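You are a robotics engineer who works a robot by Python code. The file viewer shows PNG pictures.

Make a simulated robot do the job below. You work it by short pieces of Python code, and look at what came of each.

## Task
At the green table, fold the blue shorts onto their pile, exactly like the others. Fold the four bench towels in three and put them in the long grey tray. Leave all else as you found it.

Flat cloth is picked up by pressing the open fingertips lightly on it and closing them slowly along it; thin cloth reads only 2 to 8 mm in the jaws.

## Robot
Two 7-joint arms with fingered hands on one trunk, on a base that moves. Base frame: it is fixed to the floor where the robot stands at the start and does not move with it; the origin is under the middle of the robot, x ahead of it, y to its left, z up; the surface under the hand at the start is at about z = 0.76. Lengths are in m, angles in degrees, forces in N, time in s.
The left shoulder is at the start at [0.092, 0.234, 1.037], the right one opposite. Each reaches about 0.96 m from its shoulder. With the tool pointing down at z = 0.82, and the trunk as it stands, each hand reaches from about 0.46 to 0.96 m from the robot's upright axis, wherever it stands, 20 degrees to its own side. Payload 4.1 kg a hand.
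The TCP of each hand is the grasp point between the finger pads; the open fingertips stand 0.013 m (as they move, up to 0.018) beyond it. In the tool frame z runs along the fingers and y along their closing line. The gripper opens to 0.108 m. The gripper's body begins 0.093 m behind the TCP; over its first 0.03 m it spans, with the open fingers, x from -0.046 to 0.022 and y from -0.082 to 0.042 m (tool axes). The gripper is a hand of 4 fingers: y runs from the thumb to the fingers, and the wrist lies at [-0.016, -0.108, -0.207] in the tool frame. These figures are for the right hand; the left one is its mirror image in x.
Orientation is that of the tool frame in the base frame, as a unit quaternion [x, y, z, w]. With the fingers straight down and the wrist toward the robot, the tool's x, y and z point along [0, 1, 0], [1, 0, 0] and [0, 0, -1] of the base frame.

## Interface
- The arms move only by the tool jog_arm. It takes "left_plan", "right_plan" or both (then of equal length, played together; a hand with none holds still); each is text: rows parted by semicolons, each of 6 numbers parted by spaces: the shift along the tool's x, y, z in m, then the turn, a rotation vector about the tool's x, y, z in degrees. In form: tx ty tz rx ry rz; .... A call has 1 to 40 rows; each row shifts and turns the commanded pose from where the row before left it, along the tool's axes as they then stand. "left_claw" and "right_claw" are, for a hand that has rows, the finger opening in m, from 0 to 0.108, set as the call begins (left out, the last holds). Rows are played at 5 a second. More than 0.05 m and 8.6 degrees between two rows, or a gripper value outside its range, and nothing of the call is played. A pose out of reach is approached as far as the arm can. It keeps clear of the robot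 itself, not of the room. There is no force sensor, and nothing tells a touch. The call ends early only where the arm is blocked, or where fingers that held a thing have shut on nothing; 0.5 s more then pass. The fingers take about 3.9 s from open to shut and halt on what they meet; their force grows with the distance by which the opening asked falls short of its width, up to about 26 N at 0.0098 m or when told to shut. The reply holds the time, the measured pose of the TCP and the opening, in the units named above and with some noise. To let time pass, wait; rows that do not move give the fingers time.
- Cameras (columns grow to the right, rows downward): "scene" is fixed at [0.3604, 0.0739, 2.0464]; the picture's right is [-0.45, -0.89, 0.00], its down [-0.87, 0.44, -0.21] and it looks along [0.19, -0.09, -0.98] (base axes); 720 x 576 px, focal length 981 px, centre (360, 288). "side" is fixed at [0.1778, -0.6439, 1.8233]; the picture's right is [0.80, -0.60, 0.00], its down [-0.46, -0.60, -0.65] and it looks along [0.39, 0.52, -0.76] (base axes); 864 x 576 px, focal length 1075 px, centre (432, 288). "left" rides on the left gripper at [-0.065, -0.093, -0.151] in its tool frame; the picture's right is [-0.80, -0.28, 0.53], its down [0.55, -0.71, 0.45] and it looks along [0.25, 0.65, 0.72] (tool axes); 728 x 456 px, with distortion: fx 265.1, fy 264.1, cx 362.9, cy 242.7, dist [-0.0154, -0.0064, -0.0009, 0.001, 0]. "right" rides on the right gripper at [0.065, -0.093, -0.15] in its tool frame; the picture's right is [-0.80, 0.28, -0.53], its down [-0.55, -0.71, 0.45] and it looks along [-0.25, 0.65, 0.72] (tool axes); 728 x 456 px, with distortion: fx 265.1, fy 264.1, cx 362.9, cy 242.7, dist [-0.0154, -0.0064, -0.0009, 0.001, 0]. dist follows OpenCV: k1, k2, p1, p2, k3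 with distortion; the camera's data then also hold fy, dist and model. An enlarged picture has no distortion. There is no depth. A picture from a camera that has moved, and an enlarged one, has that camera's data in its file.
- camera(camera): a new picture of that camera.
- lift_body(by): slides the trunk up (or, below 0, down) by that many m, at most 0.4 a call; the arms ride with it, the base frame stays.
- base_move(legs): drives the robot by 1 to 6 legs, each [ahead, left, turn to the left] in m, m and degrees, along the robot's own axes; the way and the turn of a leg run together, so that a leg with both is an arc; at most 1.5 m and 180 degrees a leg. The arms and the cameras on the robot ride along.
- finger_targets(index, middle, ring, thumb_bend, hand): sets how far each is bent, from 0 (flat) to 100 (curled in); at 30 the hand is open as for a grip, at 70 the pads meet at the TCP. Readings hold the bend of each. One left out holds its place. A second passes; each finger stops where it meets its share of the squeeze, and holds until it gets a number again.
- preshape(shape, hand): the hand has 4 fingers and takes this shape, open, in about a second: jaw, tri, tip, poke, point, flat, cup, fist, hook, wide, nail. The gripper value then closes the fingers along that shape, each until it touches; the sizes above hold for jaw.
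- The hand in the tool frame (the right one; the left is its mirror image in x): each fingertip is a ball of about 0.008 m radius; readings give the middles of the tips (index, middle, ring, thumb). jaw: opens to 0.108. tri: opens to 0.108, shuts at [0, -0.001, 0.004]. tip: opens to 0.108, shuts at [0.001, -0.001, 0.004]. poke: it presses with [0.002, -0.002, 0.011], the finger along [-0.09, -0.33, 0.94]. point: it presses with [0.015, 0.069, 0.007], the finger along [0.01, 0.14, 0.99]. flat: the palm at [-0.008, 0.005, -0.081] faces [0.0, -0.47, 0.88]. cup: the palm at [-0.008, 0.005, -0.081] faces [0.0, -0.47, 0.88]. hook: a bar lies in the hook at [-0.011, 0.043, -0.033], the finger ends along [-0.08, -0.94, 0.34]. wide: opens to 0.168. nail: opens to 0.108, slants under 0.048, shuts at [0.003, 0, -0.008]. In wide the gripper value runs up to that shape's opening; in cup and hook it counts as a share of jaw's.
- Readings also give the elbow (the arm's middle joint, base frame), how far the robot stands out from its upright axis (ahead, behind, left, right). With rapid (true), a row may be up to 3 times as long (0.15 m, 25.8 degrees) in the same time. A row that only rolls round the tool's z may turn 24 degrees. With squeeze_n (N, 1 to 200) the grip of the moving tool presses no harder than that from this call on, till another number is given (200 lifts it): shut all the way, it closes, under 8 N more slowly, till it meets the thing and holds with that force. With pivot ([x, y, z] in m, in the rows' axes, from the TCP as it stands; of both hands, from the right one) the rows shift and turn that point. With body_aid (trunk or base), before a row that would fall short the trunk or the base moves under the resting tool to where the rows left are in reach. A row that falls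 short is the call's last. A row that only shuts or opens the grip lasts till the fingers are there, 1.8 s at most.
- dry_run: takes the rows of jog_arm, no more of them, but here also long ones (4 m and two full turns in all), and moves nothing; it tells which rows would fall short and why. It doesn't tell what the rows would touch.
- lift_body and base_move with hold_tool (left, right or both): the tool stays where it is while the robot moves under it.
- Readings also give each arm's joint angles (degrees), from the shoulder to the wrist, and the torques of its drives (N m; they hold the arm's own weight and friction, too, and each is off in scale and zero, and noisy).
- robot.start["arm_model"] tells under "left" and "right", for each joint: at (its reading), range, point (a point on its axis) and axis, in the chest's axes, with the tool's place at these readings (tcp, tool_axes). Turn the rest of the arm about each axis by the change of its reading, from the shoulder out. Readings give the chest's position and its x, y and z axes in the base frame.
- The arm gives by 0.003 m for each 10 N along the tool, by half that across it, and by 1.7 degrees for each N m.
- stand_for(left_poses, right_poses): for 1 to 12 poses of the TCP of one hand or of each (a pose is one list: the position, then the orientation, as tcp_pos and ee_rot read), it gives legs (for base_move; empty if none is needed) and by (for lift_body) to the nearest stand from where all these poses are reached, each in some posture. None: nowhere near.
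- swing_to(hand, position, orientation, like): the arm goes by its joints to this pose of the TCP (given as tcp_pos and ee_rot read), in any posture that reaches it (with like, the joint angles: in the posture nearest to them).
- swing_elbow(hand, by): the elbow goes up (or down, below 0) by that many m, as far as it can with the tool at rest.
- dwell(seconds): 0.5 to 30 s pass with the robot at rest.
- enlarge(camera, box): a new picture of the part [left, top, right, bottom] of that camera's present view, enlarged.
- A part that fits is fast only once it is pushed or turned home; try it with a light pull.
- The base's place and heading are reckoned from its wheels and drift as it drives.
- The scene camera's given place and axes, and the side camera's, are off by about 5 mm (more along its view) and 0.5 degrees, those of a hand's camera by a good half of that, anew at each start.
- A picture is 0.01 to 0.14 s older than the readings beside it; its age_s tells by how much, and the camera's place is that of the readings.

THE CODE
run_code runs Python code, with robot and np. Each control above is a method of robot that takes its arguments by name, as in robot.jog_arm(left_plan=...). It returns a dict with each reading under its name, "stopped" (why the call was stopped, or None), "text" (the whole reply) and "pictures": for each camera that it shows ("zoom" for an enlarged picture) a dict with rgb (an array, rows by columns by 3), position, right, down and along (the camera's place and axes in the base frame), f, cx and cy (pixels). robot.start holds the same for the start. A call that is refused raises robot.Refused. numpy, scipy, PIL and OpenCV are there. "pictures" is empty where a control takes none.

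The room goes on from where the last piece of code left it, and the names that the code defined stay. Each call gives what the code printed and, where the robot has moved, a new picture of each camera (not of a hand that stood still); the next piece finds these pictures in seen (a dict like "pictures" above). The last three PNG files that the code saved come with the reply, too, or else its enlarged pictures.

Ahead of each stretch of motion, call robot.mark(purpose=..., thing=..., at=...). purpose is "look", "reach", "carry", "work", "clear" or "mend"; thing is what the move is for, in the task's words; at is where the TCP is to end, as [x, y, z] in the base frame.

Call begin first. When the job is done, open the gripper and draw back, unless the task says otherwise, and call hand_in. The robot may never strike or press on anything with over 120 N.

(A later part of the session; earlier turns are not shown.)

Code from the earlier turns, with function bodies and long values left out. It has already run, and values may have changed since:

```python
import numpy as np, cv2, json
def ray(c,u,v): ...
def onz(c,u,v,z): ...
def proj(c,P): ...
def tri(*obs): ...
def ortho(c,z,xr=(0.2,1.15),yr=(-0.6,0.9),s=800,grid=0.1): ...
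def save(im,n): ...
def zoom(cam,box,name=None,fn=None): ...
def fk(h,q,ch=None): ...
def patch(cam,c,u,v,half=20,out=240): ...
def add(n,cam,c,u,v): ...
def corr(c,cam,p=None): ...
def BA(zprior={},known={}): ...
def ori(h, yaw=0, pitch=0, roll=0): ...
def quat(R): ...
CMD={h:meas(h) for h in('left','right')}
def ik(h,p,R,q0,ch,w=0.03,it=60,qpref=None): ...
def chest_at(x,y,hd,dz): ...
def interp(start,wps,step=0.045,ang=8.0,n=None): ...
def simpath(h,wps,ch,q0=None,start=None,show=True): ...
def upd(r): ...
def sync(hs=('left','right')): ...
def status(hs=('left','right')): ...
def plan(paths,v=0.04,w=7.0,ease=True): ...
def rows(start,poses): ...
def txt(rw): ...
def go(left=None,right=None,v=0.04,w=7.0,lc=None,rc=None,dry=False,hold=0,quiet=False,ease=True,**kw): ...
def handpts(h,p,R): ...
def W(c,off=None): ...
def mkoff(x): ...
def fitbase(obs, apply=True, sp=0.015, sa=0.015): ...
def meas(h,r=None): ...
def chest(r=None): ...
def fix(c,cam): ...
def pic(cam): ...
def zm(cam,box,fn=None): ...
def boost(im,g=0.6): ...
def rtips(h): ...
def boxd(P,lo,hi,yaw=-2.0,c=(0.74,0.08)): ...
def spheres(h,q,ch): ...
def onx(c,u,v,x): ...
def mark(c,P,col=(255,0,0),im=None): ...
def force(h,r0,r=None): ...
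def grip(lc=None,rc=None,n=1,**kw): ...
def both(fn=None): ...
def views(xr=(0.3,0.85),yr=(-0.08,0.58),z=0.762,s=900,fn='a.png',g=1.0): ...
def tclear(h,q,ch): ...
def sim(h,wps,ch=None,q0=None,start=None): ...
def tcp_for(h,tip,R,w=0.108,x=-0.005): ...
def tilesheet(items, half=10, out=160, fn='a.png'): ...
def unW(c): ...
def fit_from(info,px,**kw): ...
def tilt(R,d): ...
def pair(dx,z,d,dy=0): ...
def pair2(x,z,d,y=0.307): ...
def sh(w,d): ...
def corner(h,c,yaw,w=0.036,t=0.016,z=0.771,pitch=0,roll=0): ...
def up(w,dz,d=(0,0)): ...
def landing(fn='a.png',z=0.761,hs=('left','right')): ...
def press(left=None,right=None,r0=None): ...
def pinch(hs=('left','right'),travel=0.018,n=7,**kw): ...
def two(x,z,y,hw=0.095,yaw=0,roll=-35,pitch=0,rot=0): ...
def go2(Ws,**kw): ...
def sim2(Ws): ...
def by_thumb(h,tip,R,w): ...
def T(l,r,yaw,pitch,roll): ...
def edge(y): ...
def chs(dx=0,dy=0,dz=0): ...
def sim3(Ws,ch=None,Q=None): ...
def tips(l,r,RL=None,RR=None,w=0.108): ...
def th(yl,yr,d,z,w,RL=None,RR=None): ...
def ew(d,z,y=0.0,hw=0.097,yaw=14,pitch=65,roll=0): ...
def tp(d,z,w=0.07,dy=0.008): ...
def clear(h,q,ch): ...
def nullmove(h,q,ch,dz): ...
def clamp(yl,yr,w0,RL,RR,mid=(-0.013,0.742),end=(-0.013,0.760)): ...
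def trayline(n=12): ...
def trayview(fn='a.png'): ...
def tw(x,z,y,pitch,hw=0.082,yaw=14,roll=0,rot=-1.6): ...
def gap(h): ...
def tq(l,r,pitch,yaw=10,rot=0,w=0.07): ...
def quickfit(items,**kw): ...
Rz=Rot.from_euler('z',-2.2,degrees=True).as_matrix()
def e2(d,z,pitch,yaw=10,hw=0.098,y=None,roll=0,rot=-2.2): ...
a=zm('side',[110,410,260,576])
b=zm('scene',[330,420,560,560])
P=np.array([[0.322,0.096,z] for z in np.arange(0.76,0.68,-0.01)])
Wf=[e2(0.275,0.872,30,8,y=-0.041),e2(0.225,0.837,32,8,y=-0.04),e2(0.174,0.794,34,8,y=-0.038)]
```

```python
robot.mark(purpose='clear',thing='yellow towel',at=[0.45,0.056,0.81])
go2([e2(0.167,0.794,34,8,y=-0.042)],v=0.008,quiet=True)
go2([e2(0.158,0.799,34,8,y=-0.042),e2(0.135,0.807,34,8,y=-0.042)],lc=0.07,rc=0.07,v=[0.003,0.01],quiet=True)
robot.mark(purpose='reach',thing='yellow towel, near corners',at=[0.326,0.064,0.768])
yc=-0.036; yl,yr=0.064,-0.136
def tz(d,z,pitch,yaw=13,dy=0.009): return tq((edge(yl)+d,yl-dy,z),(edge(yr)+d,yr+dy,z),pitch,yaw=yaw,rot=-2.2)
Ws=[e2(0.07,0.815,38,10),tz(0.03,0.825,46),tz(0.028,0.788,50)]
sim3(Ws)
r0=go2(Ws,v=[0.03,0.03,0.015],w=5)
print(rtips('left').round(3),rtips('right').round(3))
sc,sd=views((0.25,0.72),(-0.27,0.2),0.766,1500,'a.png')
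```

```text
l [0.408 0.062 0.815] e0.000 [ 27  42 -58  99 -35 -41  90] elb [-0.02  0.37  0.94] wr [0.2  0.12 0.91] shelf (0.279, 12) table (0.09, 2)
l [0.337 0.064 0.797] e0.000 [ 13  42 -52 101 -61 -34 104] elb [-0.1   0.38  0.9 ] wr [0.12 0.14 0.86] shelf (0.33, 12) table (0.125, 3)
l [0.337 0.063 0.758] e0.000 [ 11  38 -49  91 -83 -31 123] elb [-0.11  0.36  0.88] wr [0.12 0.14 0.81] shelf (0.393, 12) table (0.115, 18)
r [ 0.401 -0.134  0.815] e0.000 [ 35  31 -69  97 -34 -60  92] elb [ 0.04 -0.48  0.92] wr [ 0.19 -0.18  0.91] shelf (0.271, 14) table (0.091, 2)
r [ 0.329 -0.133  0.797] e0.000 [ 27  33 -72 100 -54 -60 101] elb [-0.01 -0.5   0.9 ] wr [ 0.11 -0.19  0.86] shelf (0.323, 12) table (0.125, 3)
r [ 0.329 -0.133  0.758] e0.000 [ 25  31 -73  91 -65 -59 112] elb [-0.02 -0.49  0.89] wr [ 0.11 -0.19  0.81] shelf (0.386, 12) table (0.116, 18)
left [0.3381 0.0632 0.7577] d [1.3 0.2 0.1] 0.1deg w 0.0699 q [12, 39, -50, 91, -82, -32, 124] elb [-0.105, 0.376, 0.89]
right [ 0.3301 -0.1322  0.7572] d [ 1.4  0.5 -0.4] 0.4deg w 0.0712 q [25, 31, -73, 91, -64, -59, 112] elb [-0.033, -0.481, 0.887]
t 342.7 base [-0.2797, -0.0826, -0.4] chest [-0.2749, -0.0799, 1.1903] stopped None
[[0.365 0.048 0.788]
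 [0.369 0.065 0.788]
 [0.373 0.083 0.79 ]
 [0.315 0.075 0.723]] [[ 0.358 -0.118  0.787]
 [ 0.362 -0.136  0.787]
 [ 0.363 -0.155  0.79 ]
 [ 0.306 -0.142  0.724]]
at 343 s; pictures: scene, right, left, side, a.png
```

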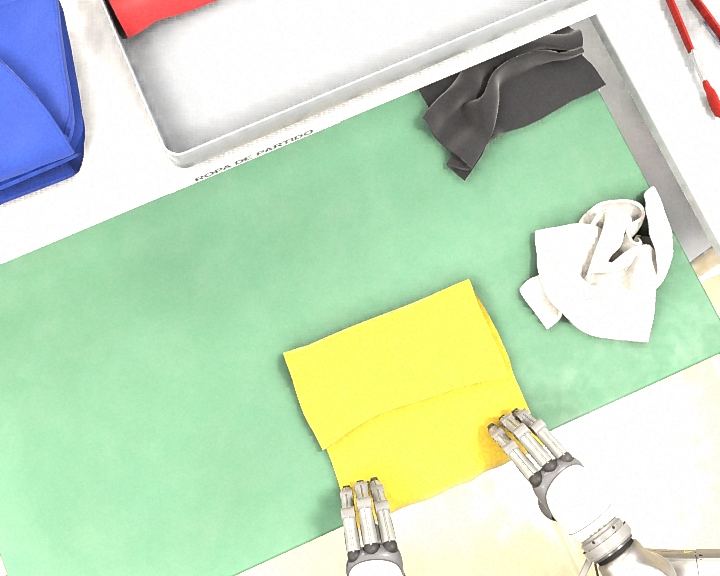

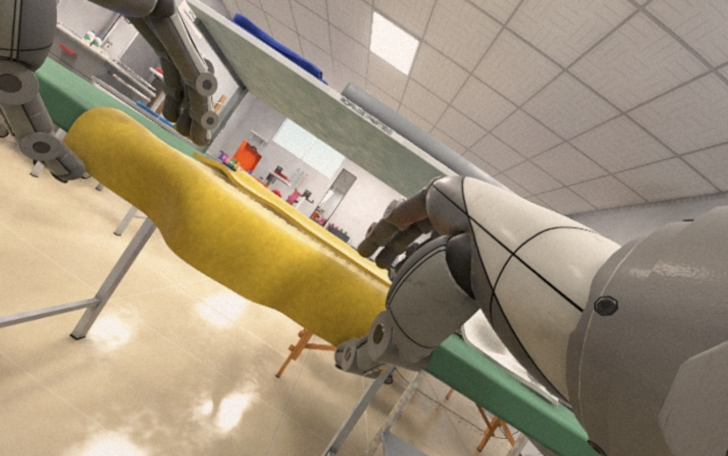

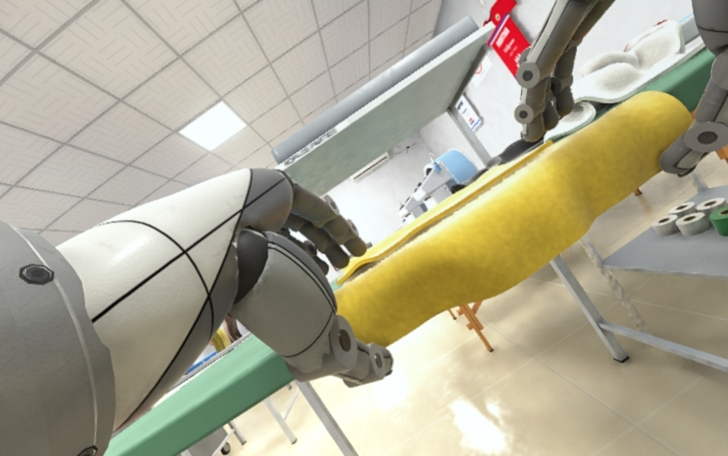

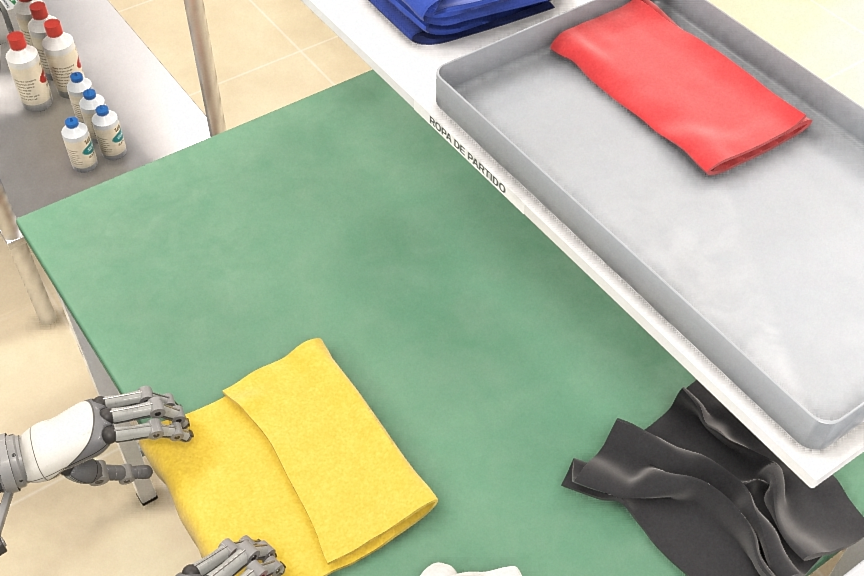

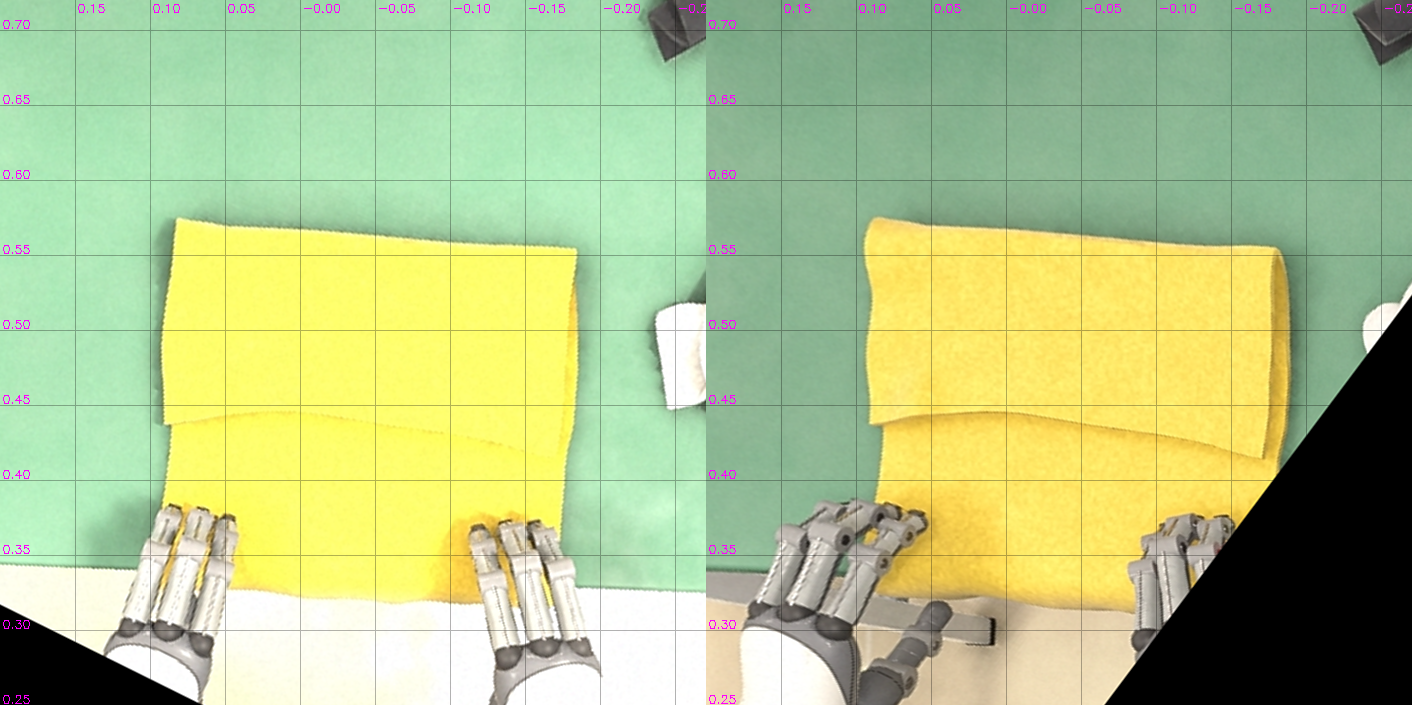

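```python
lk=pic('left');rk=pic('right')
a=zm('right',[40,80,400,380]); b=zm('left',[320,70,720,380])
for u,v in((66,142),(100,186),(160,232),(195,270),(270,308),(330,342)): print('r',[onx(rk,u,v,x).round(3)[1:] for x in(0.32,0.33)])
for u,v in((690,125),(662,172),(590,226),(490,298),(400,346)): print('l',[onx(lk,u,v,x).round(3)[1:] for x in(0.315,0.325)])
save(boost(np.hstack([a['rgb'],b['rgb']]),0.8),'a.png')
```

```text
r [array([0.087, 0.736]), array([0.097, 0.733])]
r [array([0.052, 0.725]), array([0.06 , 0.721])]
r [array([0.003, 0.721]), array([0.009, 0.718])]
r [array([-0.029,  0.713]), array([-0.026,  0.709])]
r [array([-0.084,  0.719]), array([-0.083,  0.715])]
r [array([-0.131,  0.721]), array([-0.132,  0.718])]
l [array([-0.172,  0.733]), array([-0.186,  0.73 ])]
l [array([-0.137,  0.72 ]), array([-0.148,  0.716])]
l [array([-0.078,  0.719]), array([-0.085,  0.715])]
l [array([-0.002,  0.717]), array([-0.005,  0.713])]
l [array([0.059, 0.724]), array([0.059, 0.72 ])]
at 343 s; pictures: a.png
```

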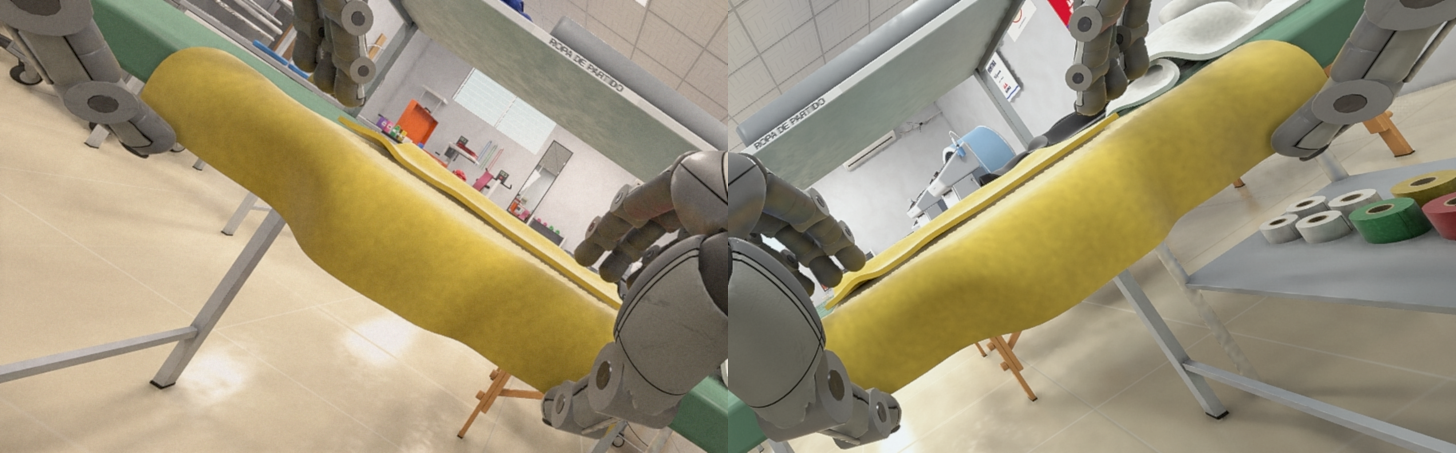

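```python
def clamp_path(yl,yr,K,RL,RR,hs=('left','right')):
    # K: (opening, d, z) of the thumb tip, from the present opening down to 0
    K=np.array(K,float); w0=K[0,0]; n=int(round(w0/0.108*3.9*5)); a={}
    for i,h in enumerate(('left','right')):
        if h not in hs: continue
        P=[]
        for k in range(n+1):
            w=max(0,w0*(1-(k+1)/(n-1))); d=np.interp(w,K[::-1,0],K[::-1,1]); z=np.interp(w,K[::-1,0],K[::-1,2])
            P.append(th(yl,yr,d,z,w,RL,RR)[i])
        a[h+'_plan']=txt(rows(CMD[h],P)); a[h+'_claw']=0; CMD[h]=P[-1]
    r=upd(robot.jog_arm(**a))
    for h in hs: print(h,'w',r[h+'_grip_width'],r[h+'_bend'],'d',((meas(h)[0]-CMD[h][0])*1000).round(1),np.round(r[h+'_fingertips'],3).tolist(),r['stopped'],r['clock'])
QL=Rz@ori('left',-14,62,0); QR=Rz@ori('right',14,62,0)
Ws=[th(yl,yr,-0.022,0.704,0.07,QL,QR),th(yl,yr,0.016,0.702,0.07,QL,QR)]
sim3(Ws)
go2(Ws,v=0.014,w=5,quiet=True)
A=both()
clamp_path(yl,yr,[(0.07,0.016,0.702),(0.055,-0.004,0.716),(0.038,-0.015,0.733),(0.02,-0.014,0.748),(0,-0.013,0.759)],QL,QR)
save(np.vstack([A,both()]),'a.png')
sc,sd=views((0.25,0.62),(-0.27,0.2),0.766,1500,'b.png')
```

```text
l [0.333 0.057 0.743] e0.000 [  15   38  -55   81 -106  -44  148] elb [-0.09  0.36  0.89] wr [0.11 0.14 0.75] shelf (0.408, 12) table (0.105, 18)
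l [0.371 0.057 0.741] e0.000 [  19   36  -55   75 -106  -43  152] elb [-0.06  0.35  0.89] wr [0.15 0.14 0.74] shelf (0.388, 12) table (0.081, 18)
r [ 0.326 -0.13   0.743] e0.000 [ 25  29 -76  79 -83 -64 130] elb [-0.02 -0.47  0.88] wr [ 0.1  -0.19  0.74] shelf (0.401, 12) table (0.105, 18)
r [ 0.364 -0.13   0.741] e0.000 [ 29  27 -75  73 -82 -61 133] elb [ 0.   -0.46  0.89] wr [ 0.14 -0.19  0.74] shelf (0.38, 12) table (0.081, 18)
left w 0.0 [70.0, 70.0, 71.0, 70.0] d [1.  0.5 1.7] [[-0.009, 0.003, 0.005], [0.009, 0.005, 0.006], [0.028, 0.002, 0.001], [-0.001, -0.01, 0.004]] None 348.0
right w 0.0 [70.0, 69.0, 71.0, 69.0] d [ 0.8 -0.1  1. ] [[0.01, 0.003, 0.005], [-0.007, 0.006, 0.006], [-0.028, 0.002, 0.001], [0.001, -0.011, 0.003]] None 348.0
at 348 s; pictures: scene, right, left, side, a.png, b.png
```

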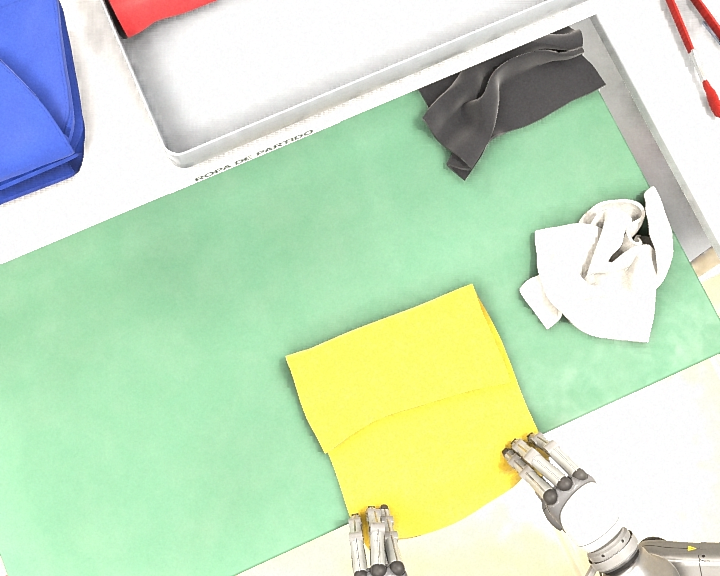

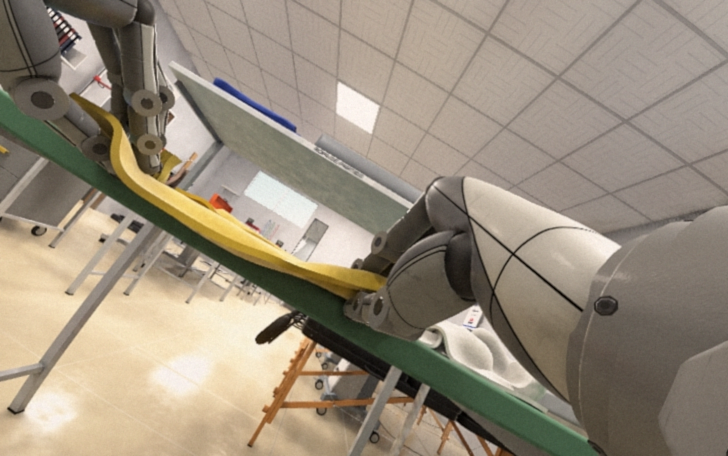

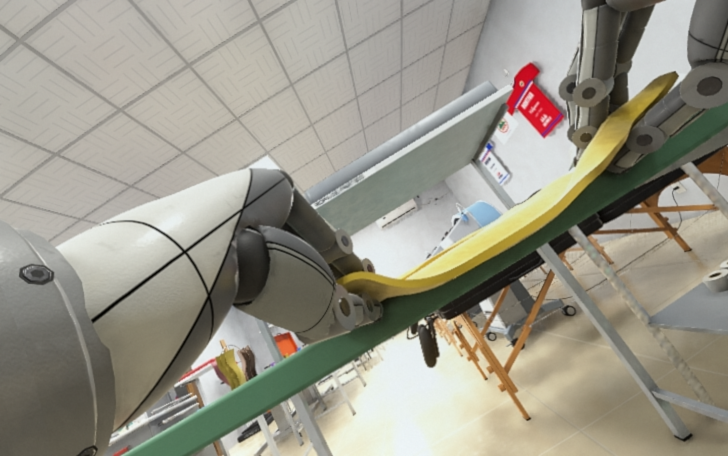

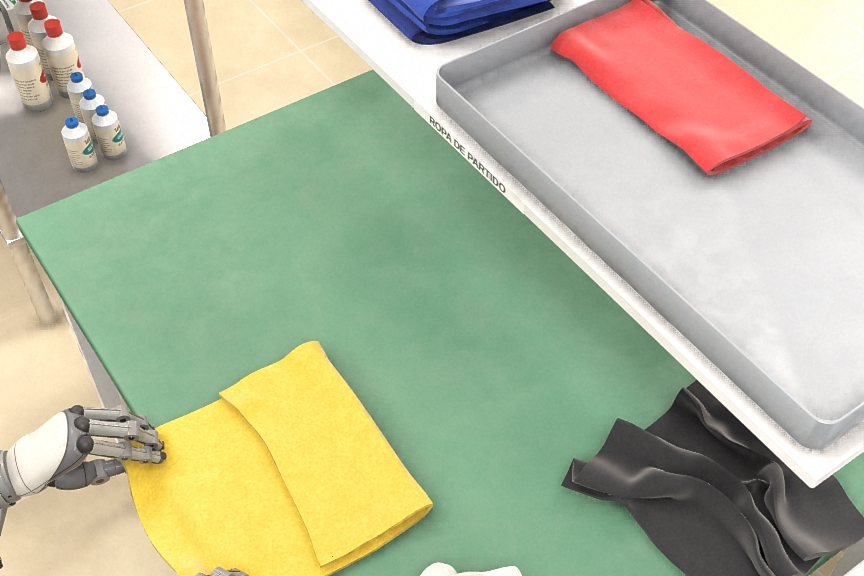

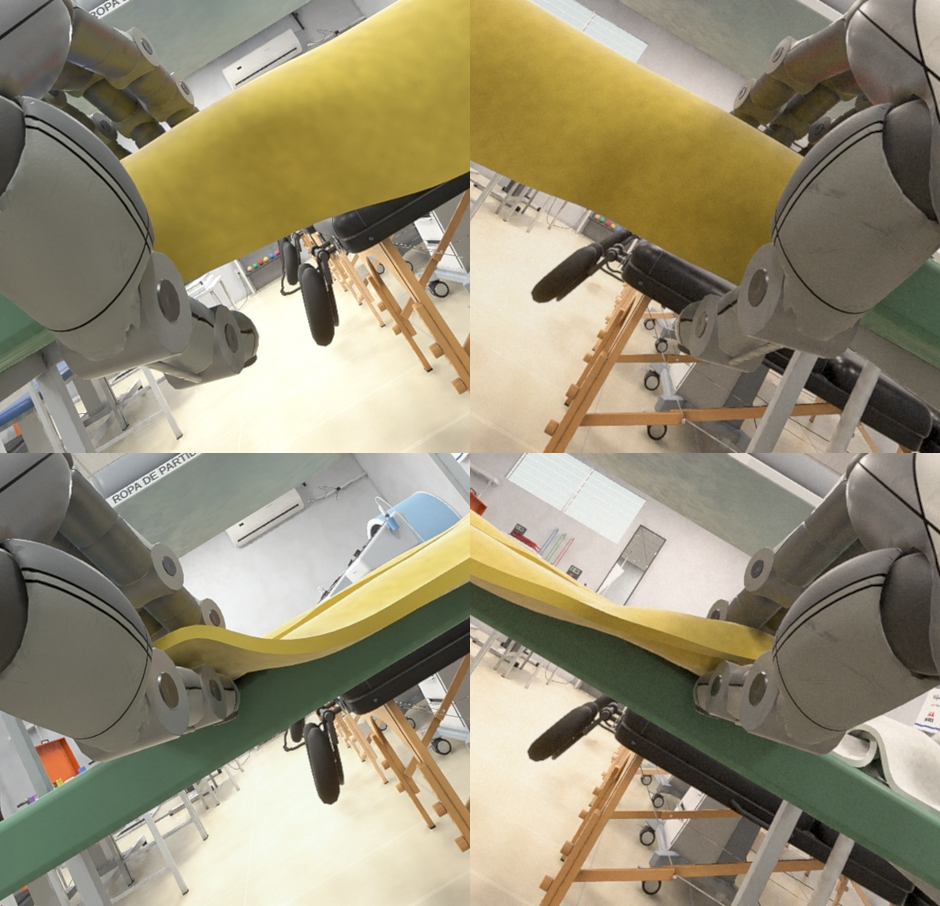

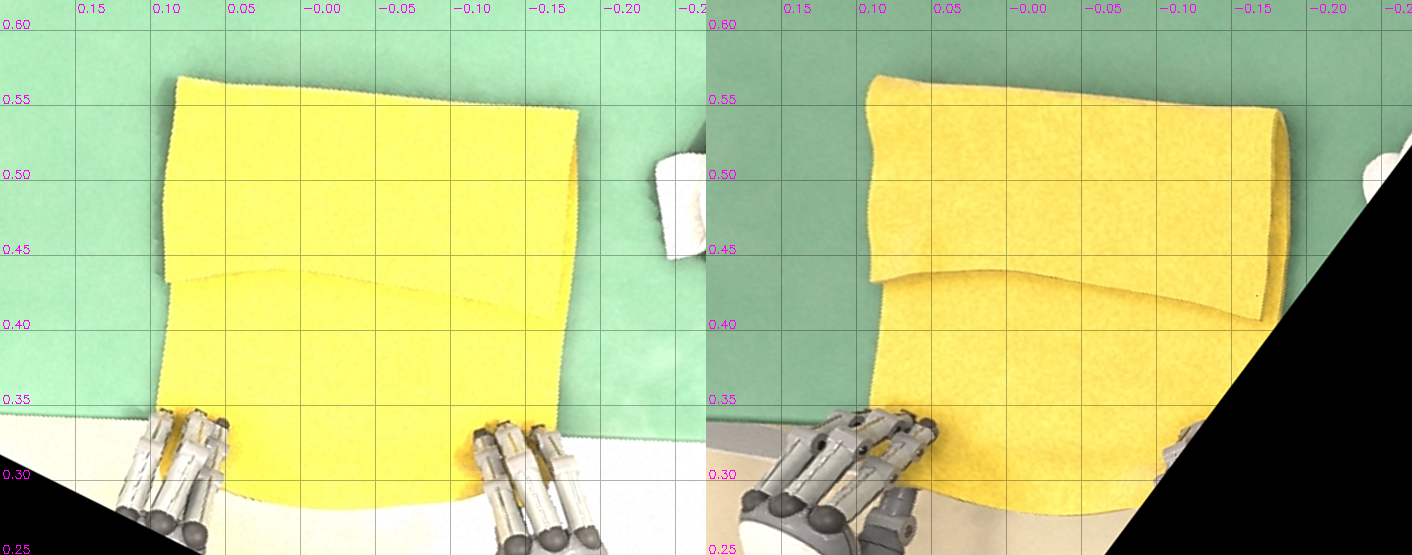

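```python
robot.mark(purpose='work',thing='yellow towel, second fold',at=[0.374,0.058,0.805])
hw=0.0975
W1=[e2(-0.07,0.783,56,14,hw,rot=-1),e2(-0.132,0.80,47,13,hw,y=-0.034,rot=0.6),e2(-0.106,0.84,34,12,hw,y=-0.034,rot=0.3),e2(-0.054,0.866,16,10,hw,y=-0.036,rot=-0.3)]
W2=[e2(0.0,0.852,-3,8,hw,y=-0.038,rot=-0.6),e2(0.035,0.805,-20,6,hw,y=-0.04,rot=-0.8)]
Q=sim3(W1+W2); go2(W1+W2,dry=True)
```

```text
l [0.266 0.061 0.783] e0.000 [  4  42 -51 100 -91 -39 126] elb [-0.16  0.39  0.89] wr [0.05 0.14 0.81] shelf (0.426, 12) table (0.147, 18)
l [0.202 0.063 0.8  ] e0.000 [ -5  42 -50 116 -72 -41 100] elb [-0.22  0.39  0.89] wr [-0.01  0.13  0.86] shelf (0.468, 12) table (0.194, 18)
l [0.228 0.063 0.84 ] e0.000 [  6  45 -55 129 -36 -56  74] elb [-0.15  0.4   0.91] wr [0.03 0.12 0.95] shelf (0.465, 12) table (0.235, 18)
l [0.281 0.061 0.866] e0.000 [ 26  46 -54 131   1 -76  65] elb [-0.03  0.39  0.95] wr [0.13 0.11 1.04] shelf (0.406, 14) table (0.229, 18)
l [0.336 0.059 0.852] e0.000 [ 40  42 -52 118  29 -84  60] elb [0.05 0.36 0.99] wr [0.24 0.09 1.06] shelf (0.349, 14) table (0.202, 17)
l [0.371 0.057 0.805] e0.000 [ 48  36 -53  97  46 -86  52] elb [0.1  0.31 1.  ] wr [0.34 0.08 1.04] shelf (0.322, 18) table (0.136, 17)
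r [ 0.263 -0.133  0.783] e0.000 [ 20  34 -76  98 -75 -63 114] elb [-0.05 -0.51  0.88] wr [ 0.04 -0.2   0.81] shelf (0.416, 12) table (0.146, 18)
r [ 0.204 -0.131  0.8  ] e0.000 [ 16  36 -77 113 -65 -66  98] elb [-0.08 -0.52  0.88] wr [-0.01 -0.2   0.86] shelf (0.453, 12) table (0.188, 18)
r [ 0.229 -0.131  0.84 ] e0.000 [ 22  34 -72 124 -38 -74  79] elb [-0.04 -0.51  0.89] wr [ 0.03 -0.19  0.95] shelf (0.446, 12) table (0.226, 18)
r [ 0.28  -0.133  0.866] e0.000 [ 33  31 -63 126  -5 -88  69] elb [ 0.03 -0.48  0.92] wr [ 0.12 -0.18  1.04] shelf (0.388, 14) table (0.227, 18)
r [ 0.334 -0.135  0.852] e0.000 [ 43  28 -54 113  22 -92  64] elb [ 0.09 -0.45  0.96] wr [ 0.24 -0.16  1.06] shelf (0.333, 14) table (0.202, 18)
r [ 0.368 -0.137  0.805] e0.000 [ 49  23 -52  93  39 -92  57] elb [ 0.12 -0.41  0.98] wr [ 0.34 -0.16  1.04] shelf (0.307, 18) table (0.136, 18)
14 rows every row is in reach
left fingertips at the last pose, as now bent (base frame): [[0.368, 0.049, 0.799], [0.37, 0.064, 0.798], [0.373, 0.085, 0.803], [0.357, 0.059, 0.805]]
right fingertips at the last pose, as now bent (base frame): [[0.361, -0.127, 0.798], [0.365, -0.143, 0.796], [0.364, -0.164, 0.802], [0.349, -0.136, 0.805]]
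at 348 s; pictures: scene, side
```

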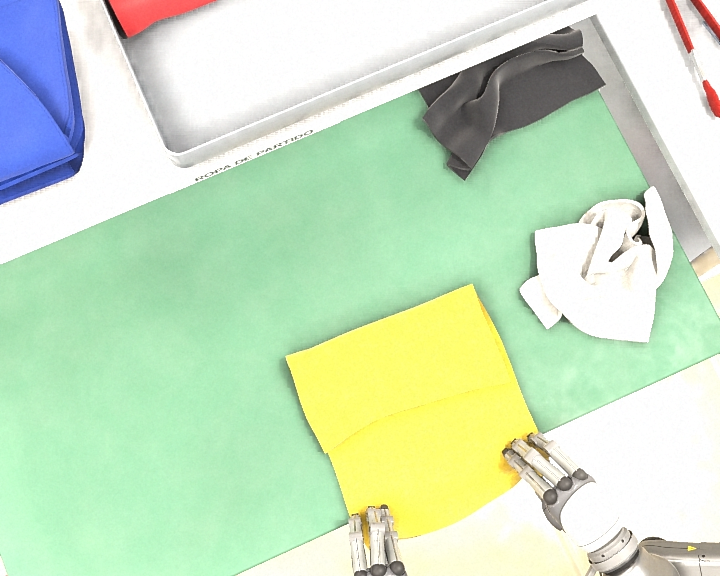

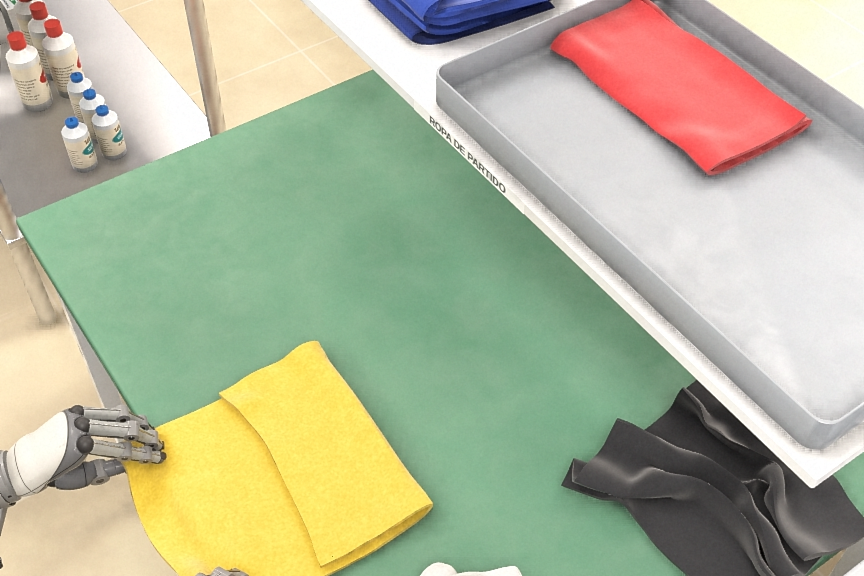

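```python
go2(W1,v=0.022,w=5)
views((0.2,0.55),(-0.25,0.18),0.766,1600,'a.png');
```

```text
left [0.2818 0.0624 0.8654] d [ 0.7  0.9 -0.6] 0.3deg w 0.0 q [25, 46, -54, 132, 0, -76, 65] elb [-0.029, 0.401, 0.948]
right [ 0.2819 -0.133   0.8651] d [ 1.7  0.5 -0.9] 0.2deg w 0.0 q [33, 31, -63, 126, -6, -88, 69] elb [0.02, -0.475, 0.92]
t 352.2 base [-0.2797, -0.0826, -0.4] chest [-0.2745, -0.0799, 1.1908] stopped None
at 352 s; pictures: scene, right, left, side, a.png
```

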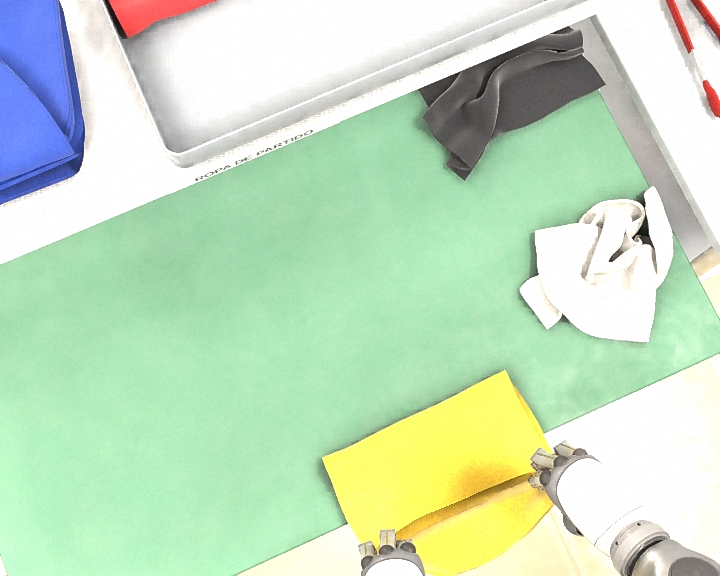

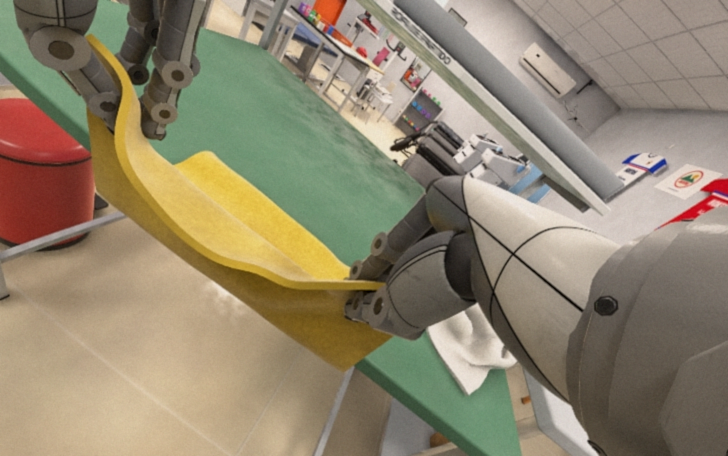

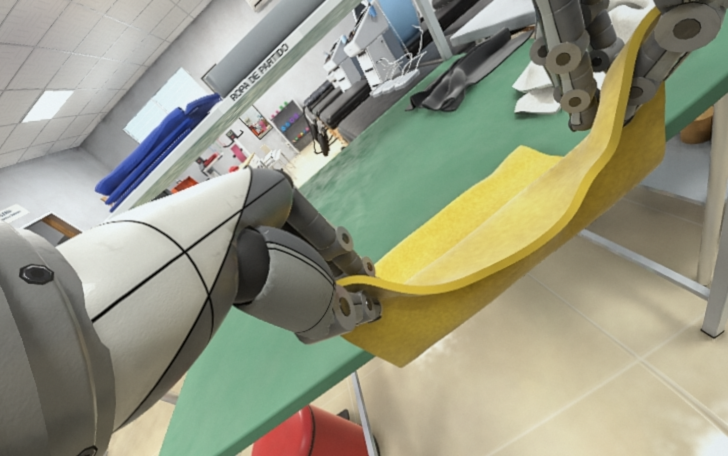

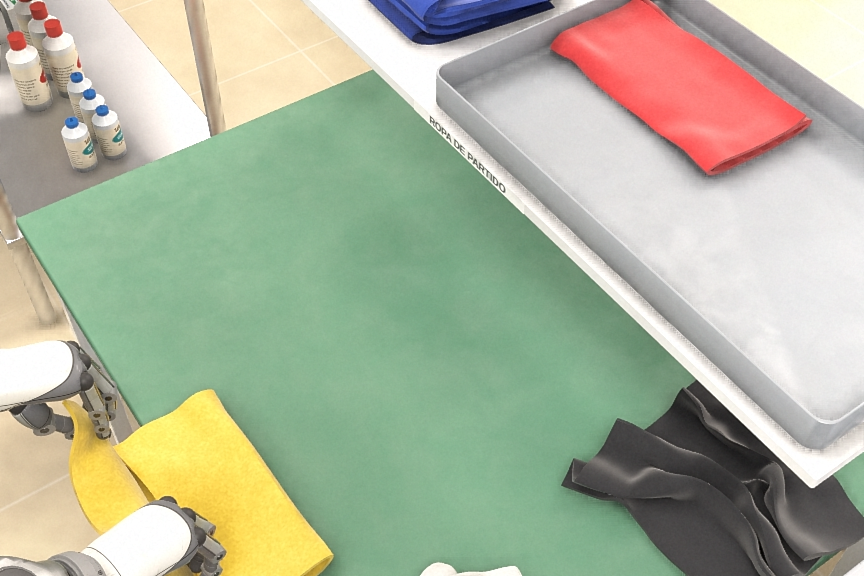

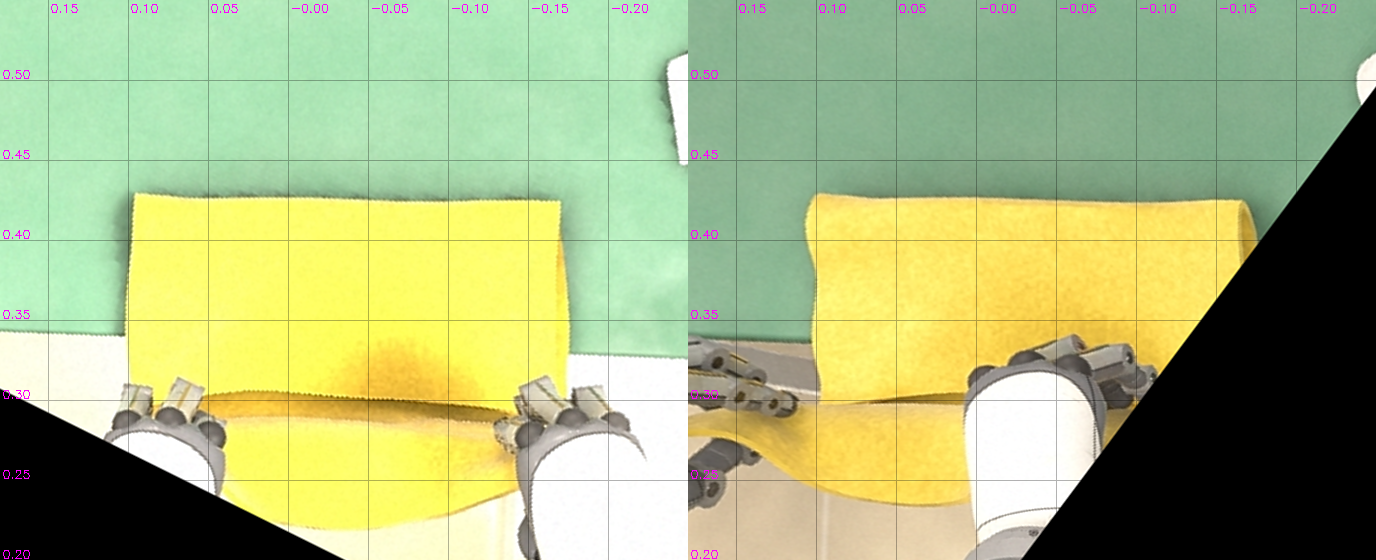

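```python
hw=0.0995
W2=[e2(-0.002,0.852,-4,7,hw,y=-0.036,rot=-0.6),e2(0.031,0.805,-25,4,hw,y=-0.037,rot=-0.9)]
go2(W2,v=0.02,w=5,quiet=True)
A=np.hstack([pic('left')['rgb'][:,250:],pic('right')['rgb'][:,:478]])
robot.mark(purpose='clear',thing='yellow towel',at=[0.41,0.06,0.83])
go2([e2(0.048,0.806,-22,4,hw,y=-0.037,rot=-0.9)],lc=0.04,rc=0.04,v=0.003,w=2)
B=np.hstack([pic('left')['rgb'][:,250:],pic('right')['rgb'][:,:478]]); save(boost(np.vstack([A,B]),0.85),'a.png')
```

```text
left [0.3846 0.063  0.8051] d [ 0.4  0.5 -0.9] 0.2deg w 0.0407 q [49, 35, -52, 95, 48, -87, 52] elb [0.1039, 0.312, 1.006]
right [ 0.382  -0.136   0.8047] d [ 1.   0.5 -1.3] 0.3deg w 0.0409 q [50, 21, -50, 89, 40, -94, 57] elb [0.113, -0.392, 0.978]
t 356.8 base [-0.2797, -0.0826, -0.4] chest [-0.2728, -0.0799, 1.19] stopped None
at 357 s; pictures: scene, right, left, side, a.png
```

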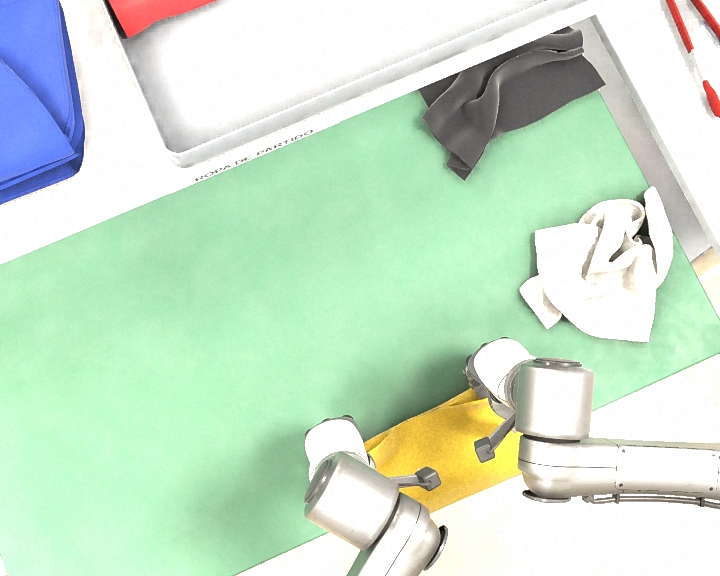

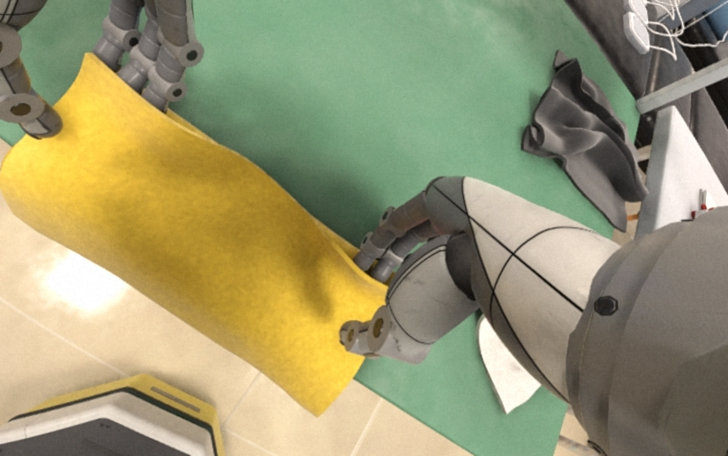

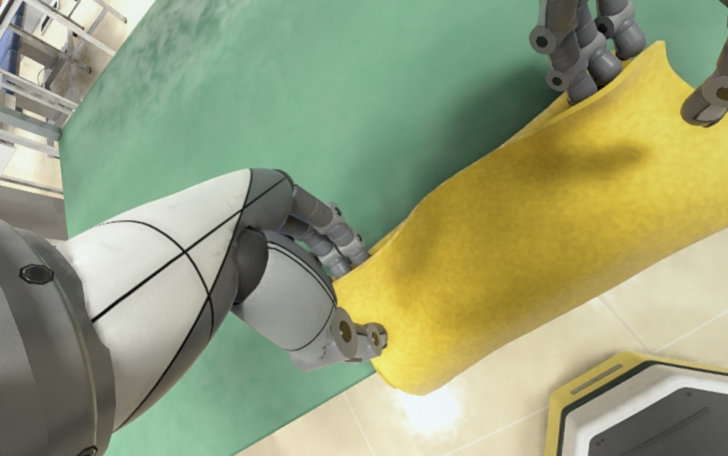

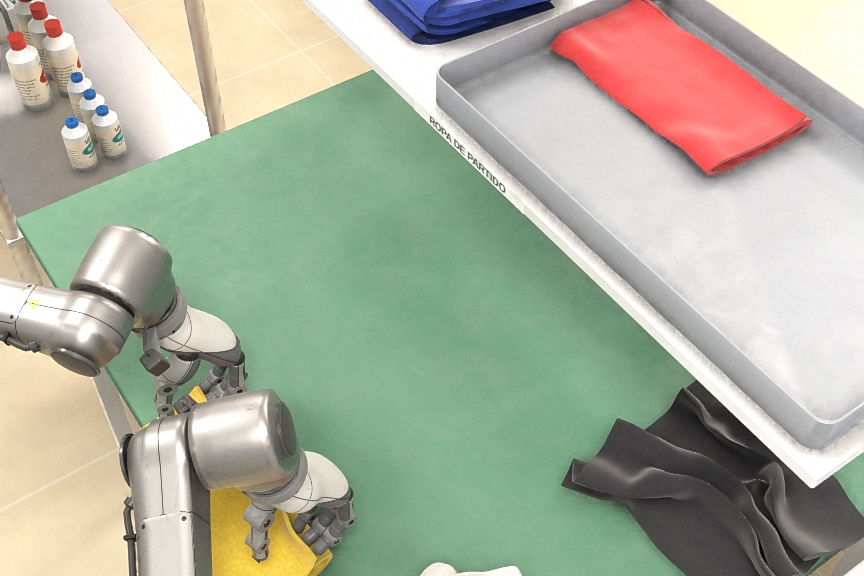

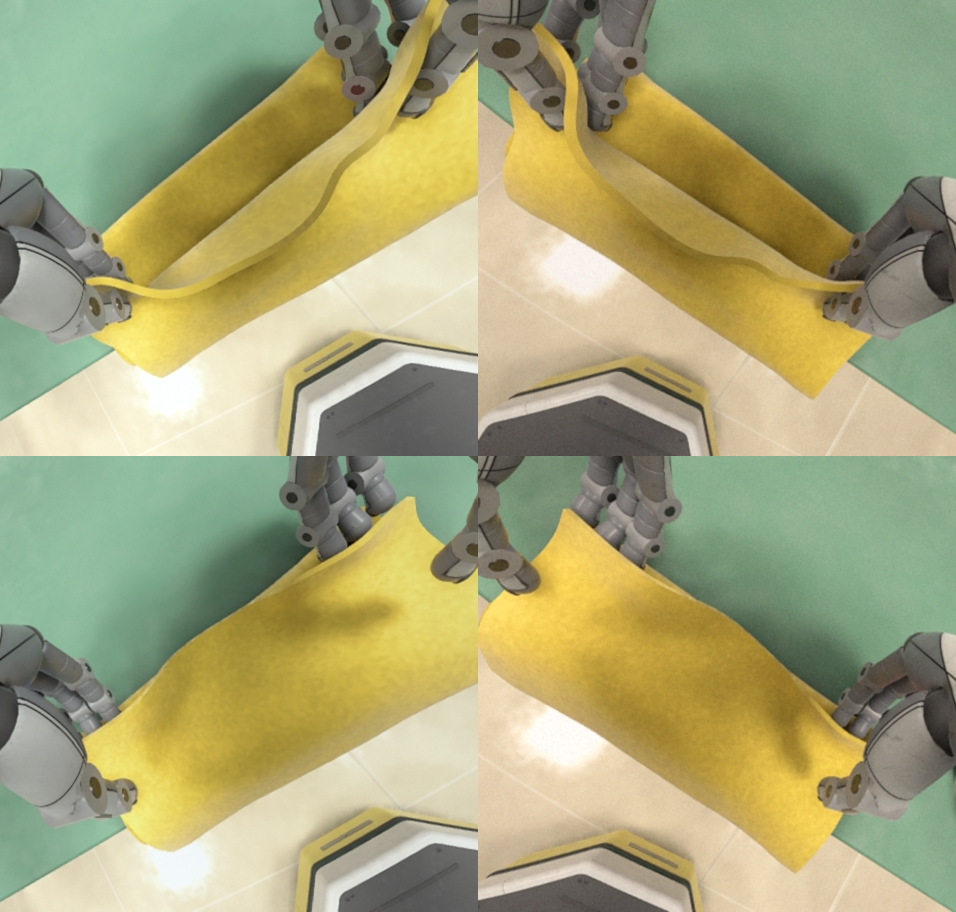

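```python
W3=[e2(0.07,0.818,-16,4,hw,y=-0.037,rot=-0.9),e2(0.062,0.848,-5,5,hw,y=-0.037,rot=-0.9)]
go2(W3,v=[0.012,0.02],w=5,quiet=True)
robot.mark(purpose='reach',thing='yellow towel, folded edge',at=[0.325,0.05,0.77])
yl,yr=0.051,-0.123
W4=[e2(-0.015,0.855,22,9,0.094,y=-0.036),e2(-0.075,0.80,49,13,0.088,y=-0.036)]
go2(W4,v=0.035,w=7.5,lc=0.07,rc=0.07)
views((0.2,0.55),(-0.25,0.18),0.77,1600,'a.png');
```

```text
left [0.2635 0.0523 0.8   ] d [0.5 0.3 0. ] 0.2deg w 0.0692 q [-4, 32, -39, 108, -72, -25, 96] elb [-0.21, 0.347, 0.857]
right [ 0.2575 -0.1233  0.7997] d [ 1.2  0.7 -0.3] 0.1deg w 0.0688 q [19, 32, -74, 106, -63, -65, 99] elb [-0.071, -0.492, 0.875]
t 360.5 base [-0.2797, -0.0826, -0.4] chest [-0.2758, -0.0802, 1.1908] stopped None
at 360 s; pictures: scene, right, left, side, a.png
```

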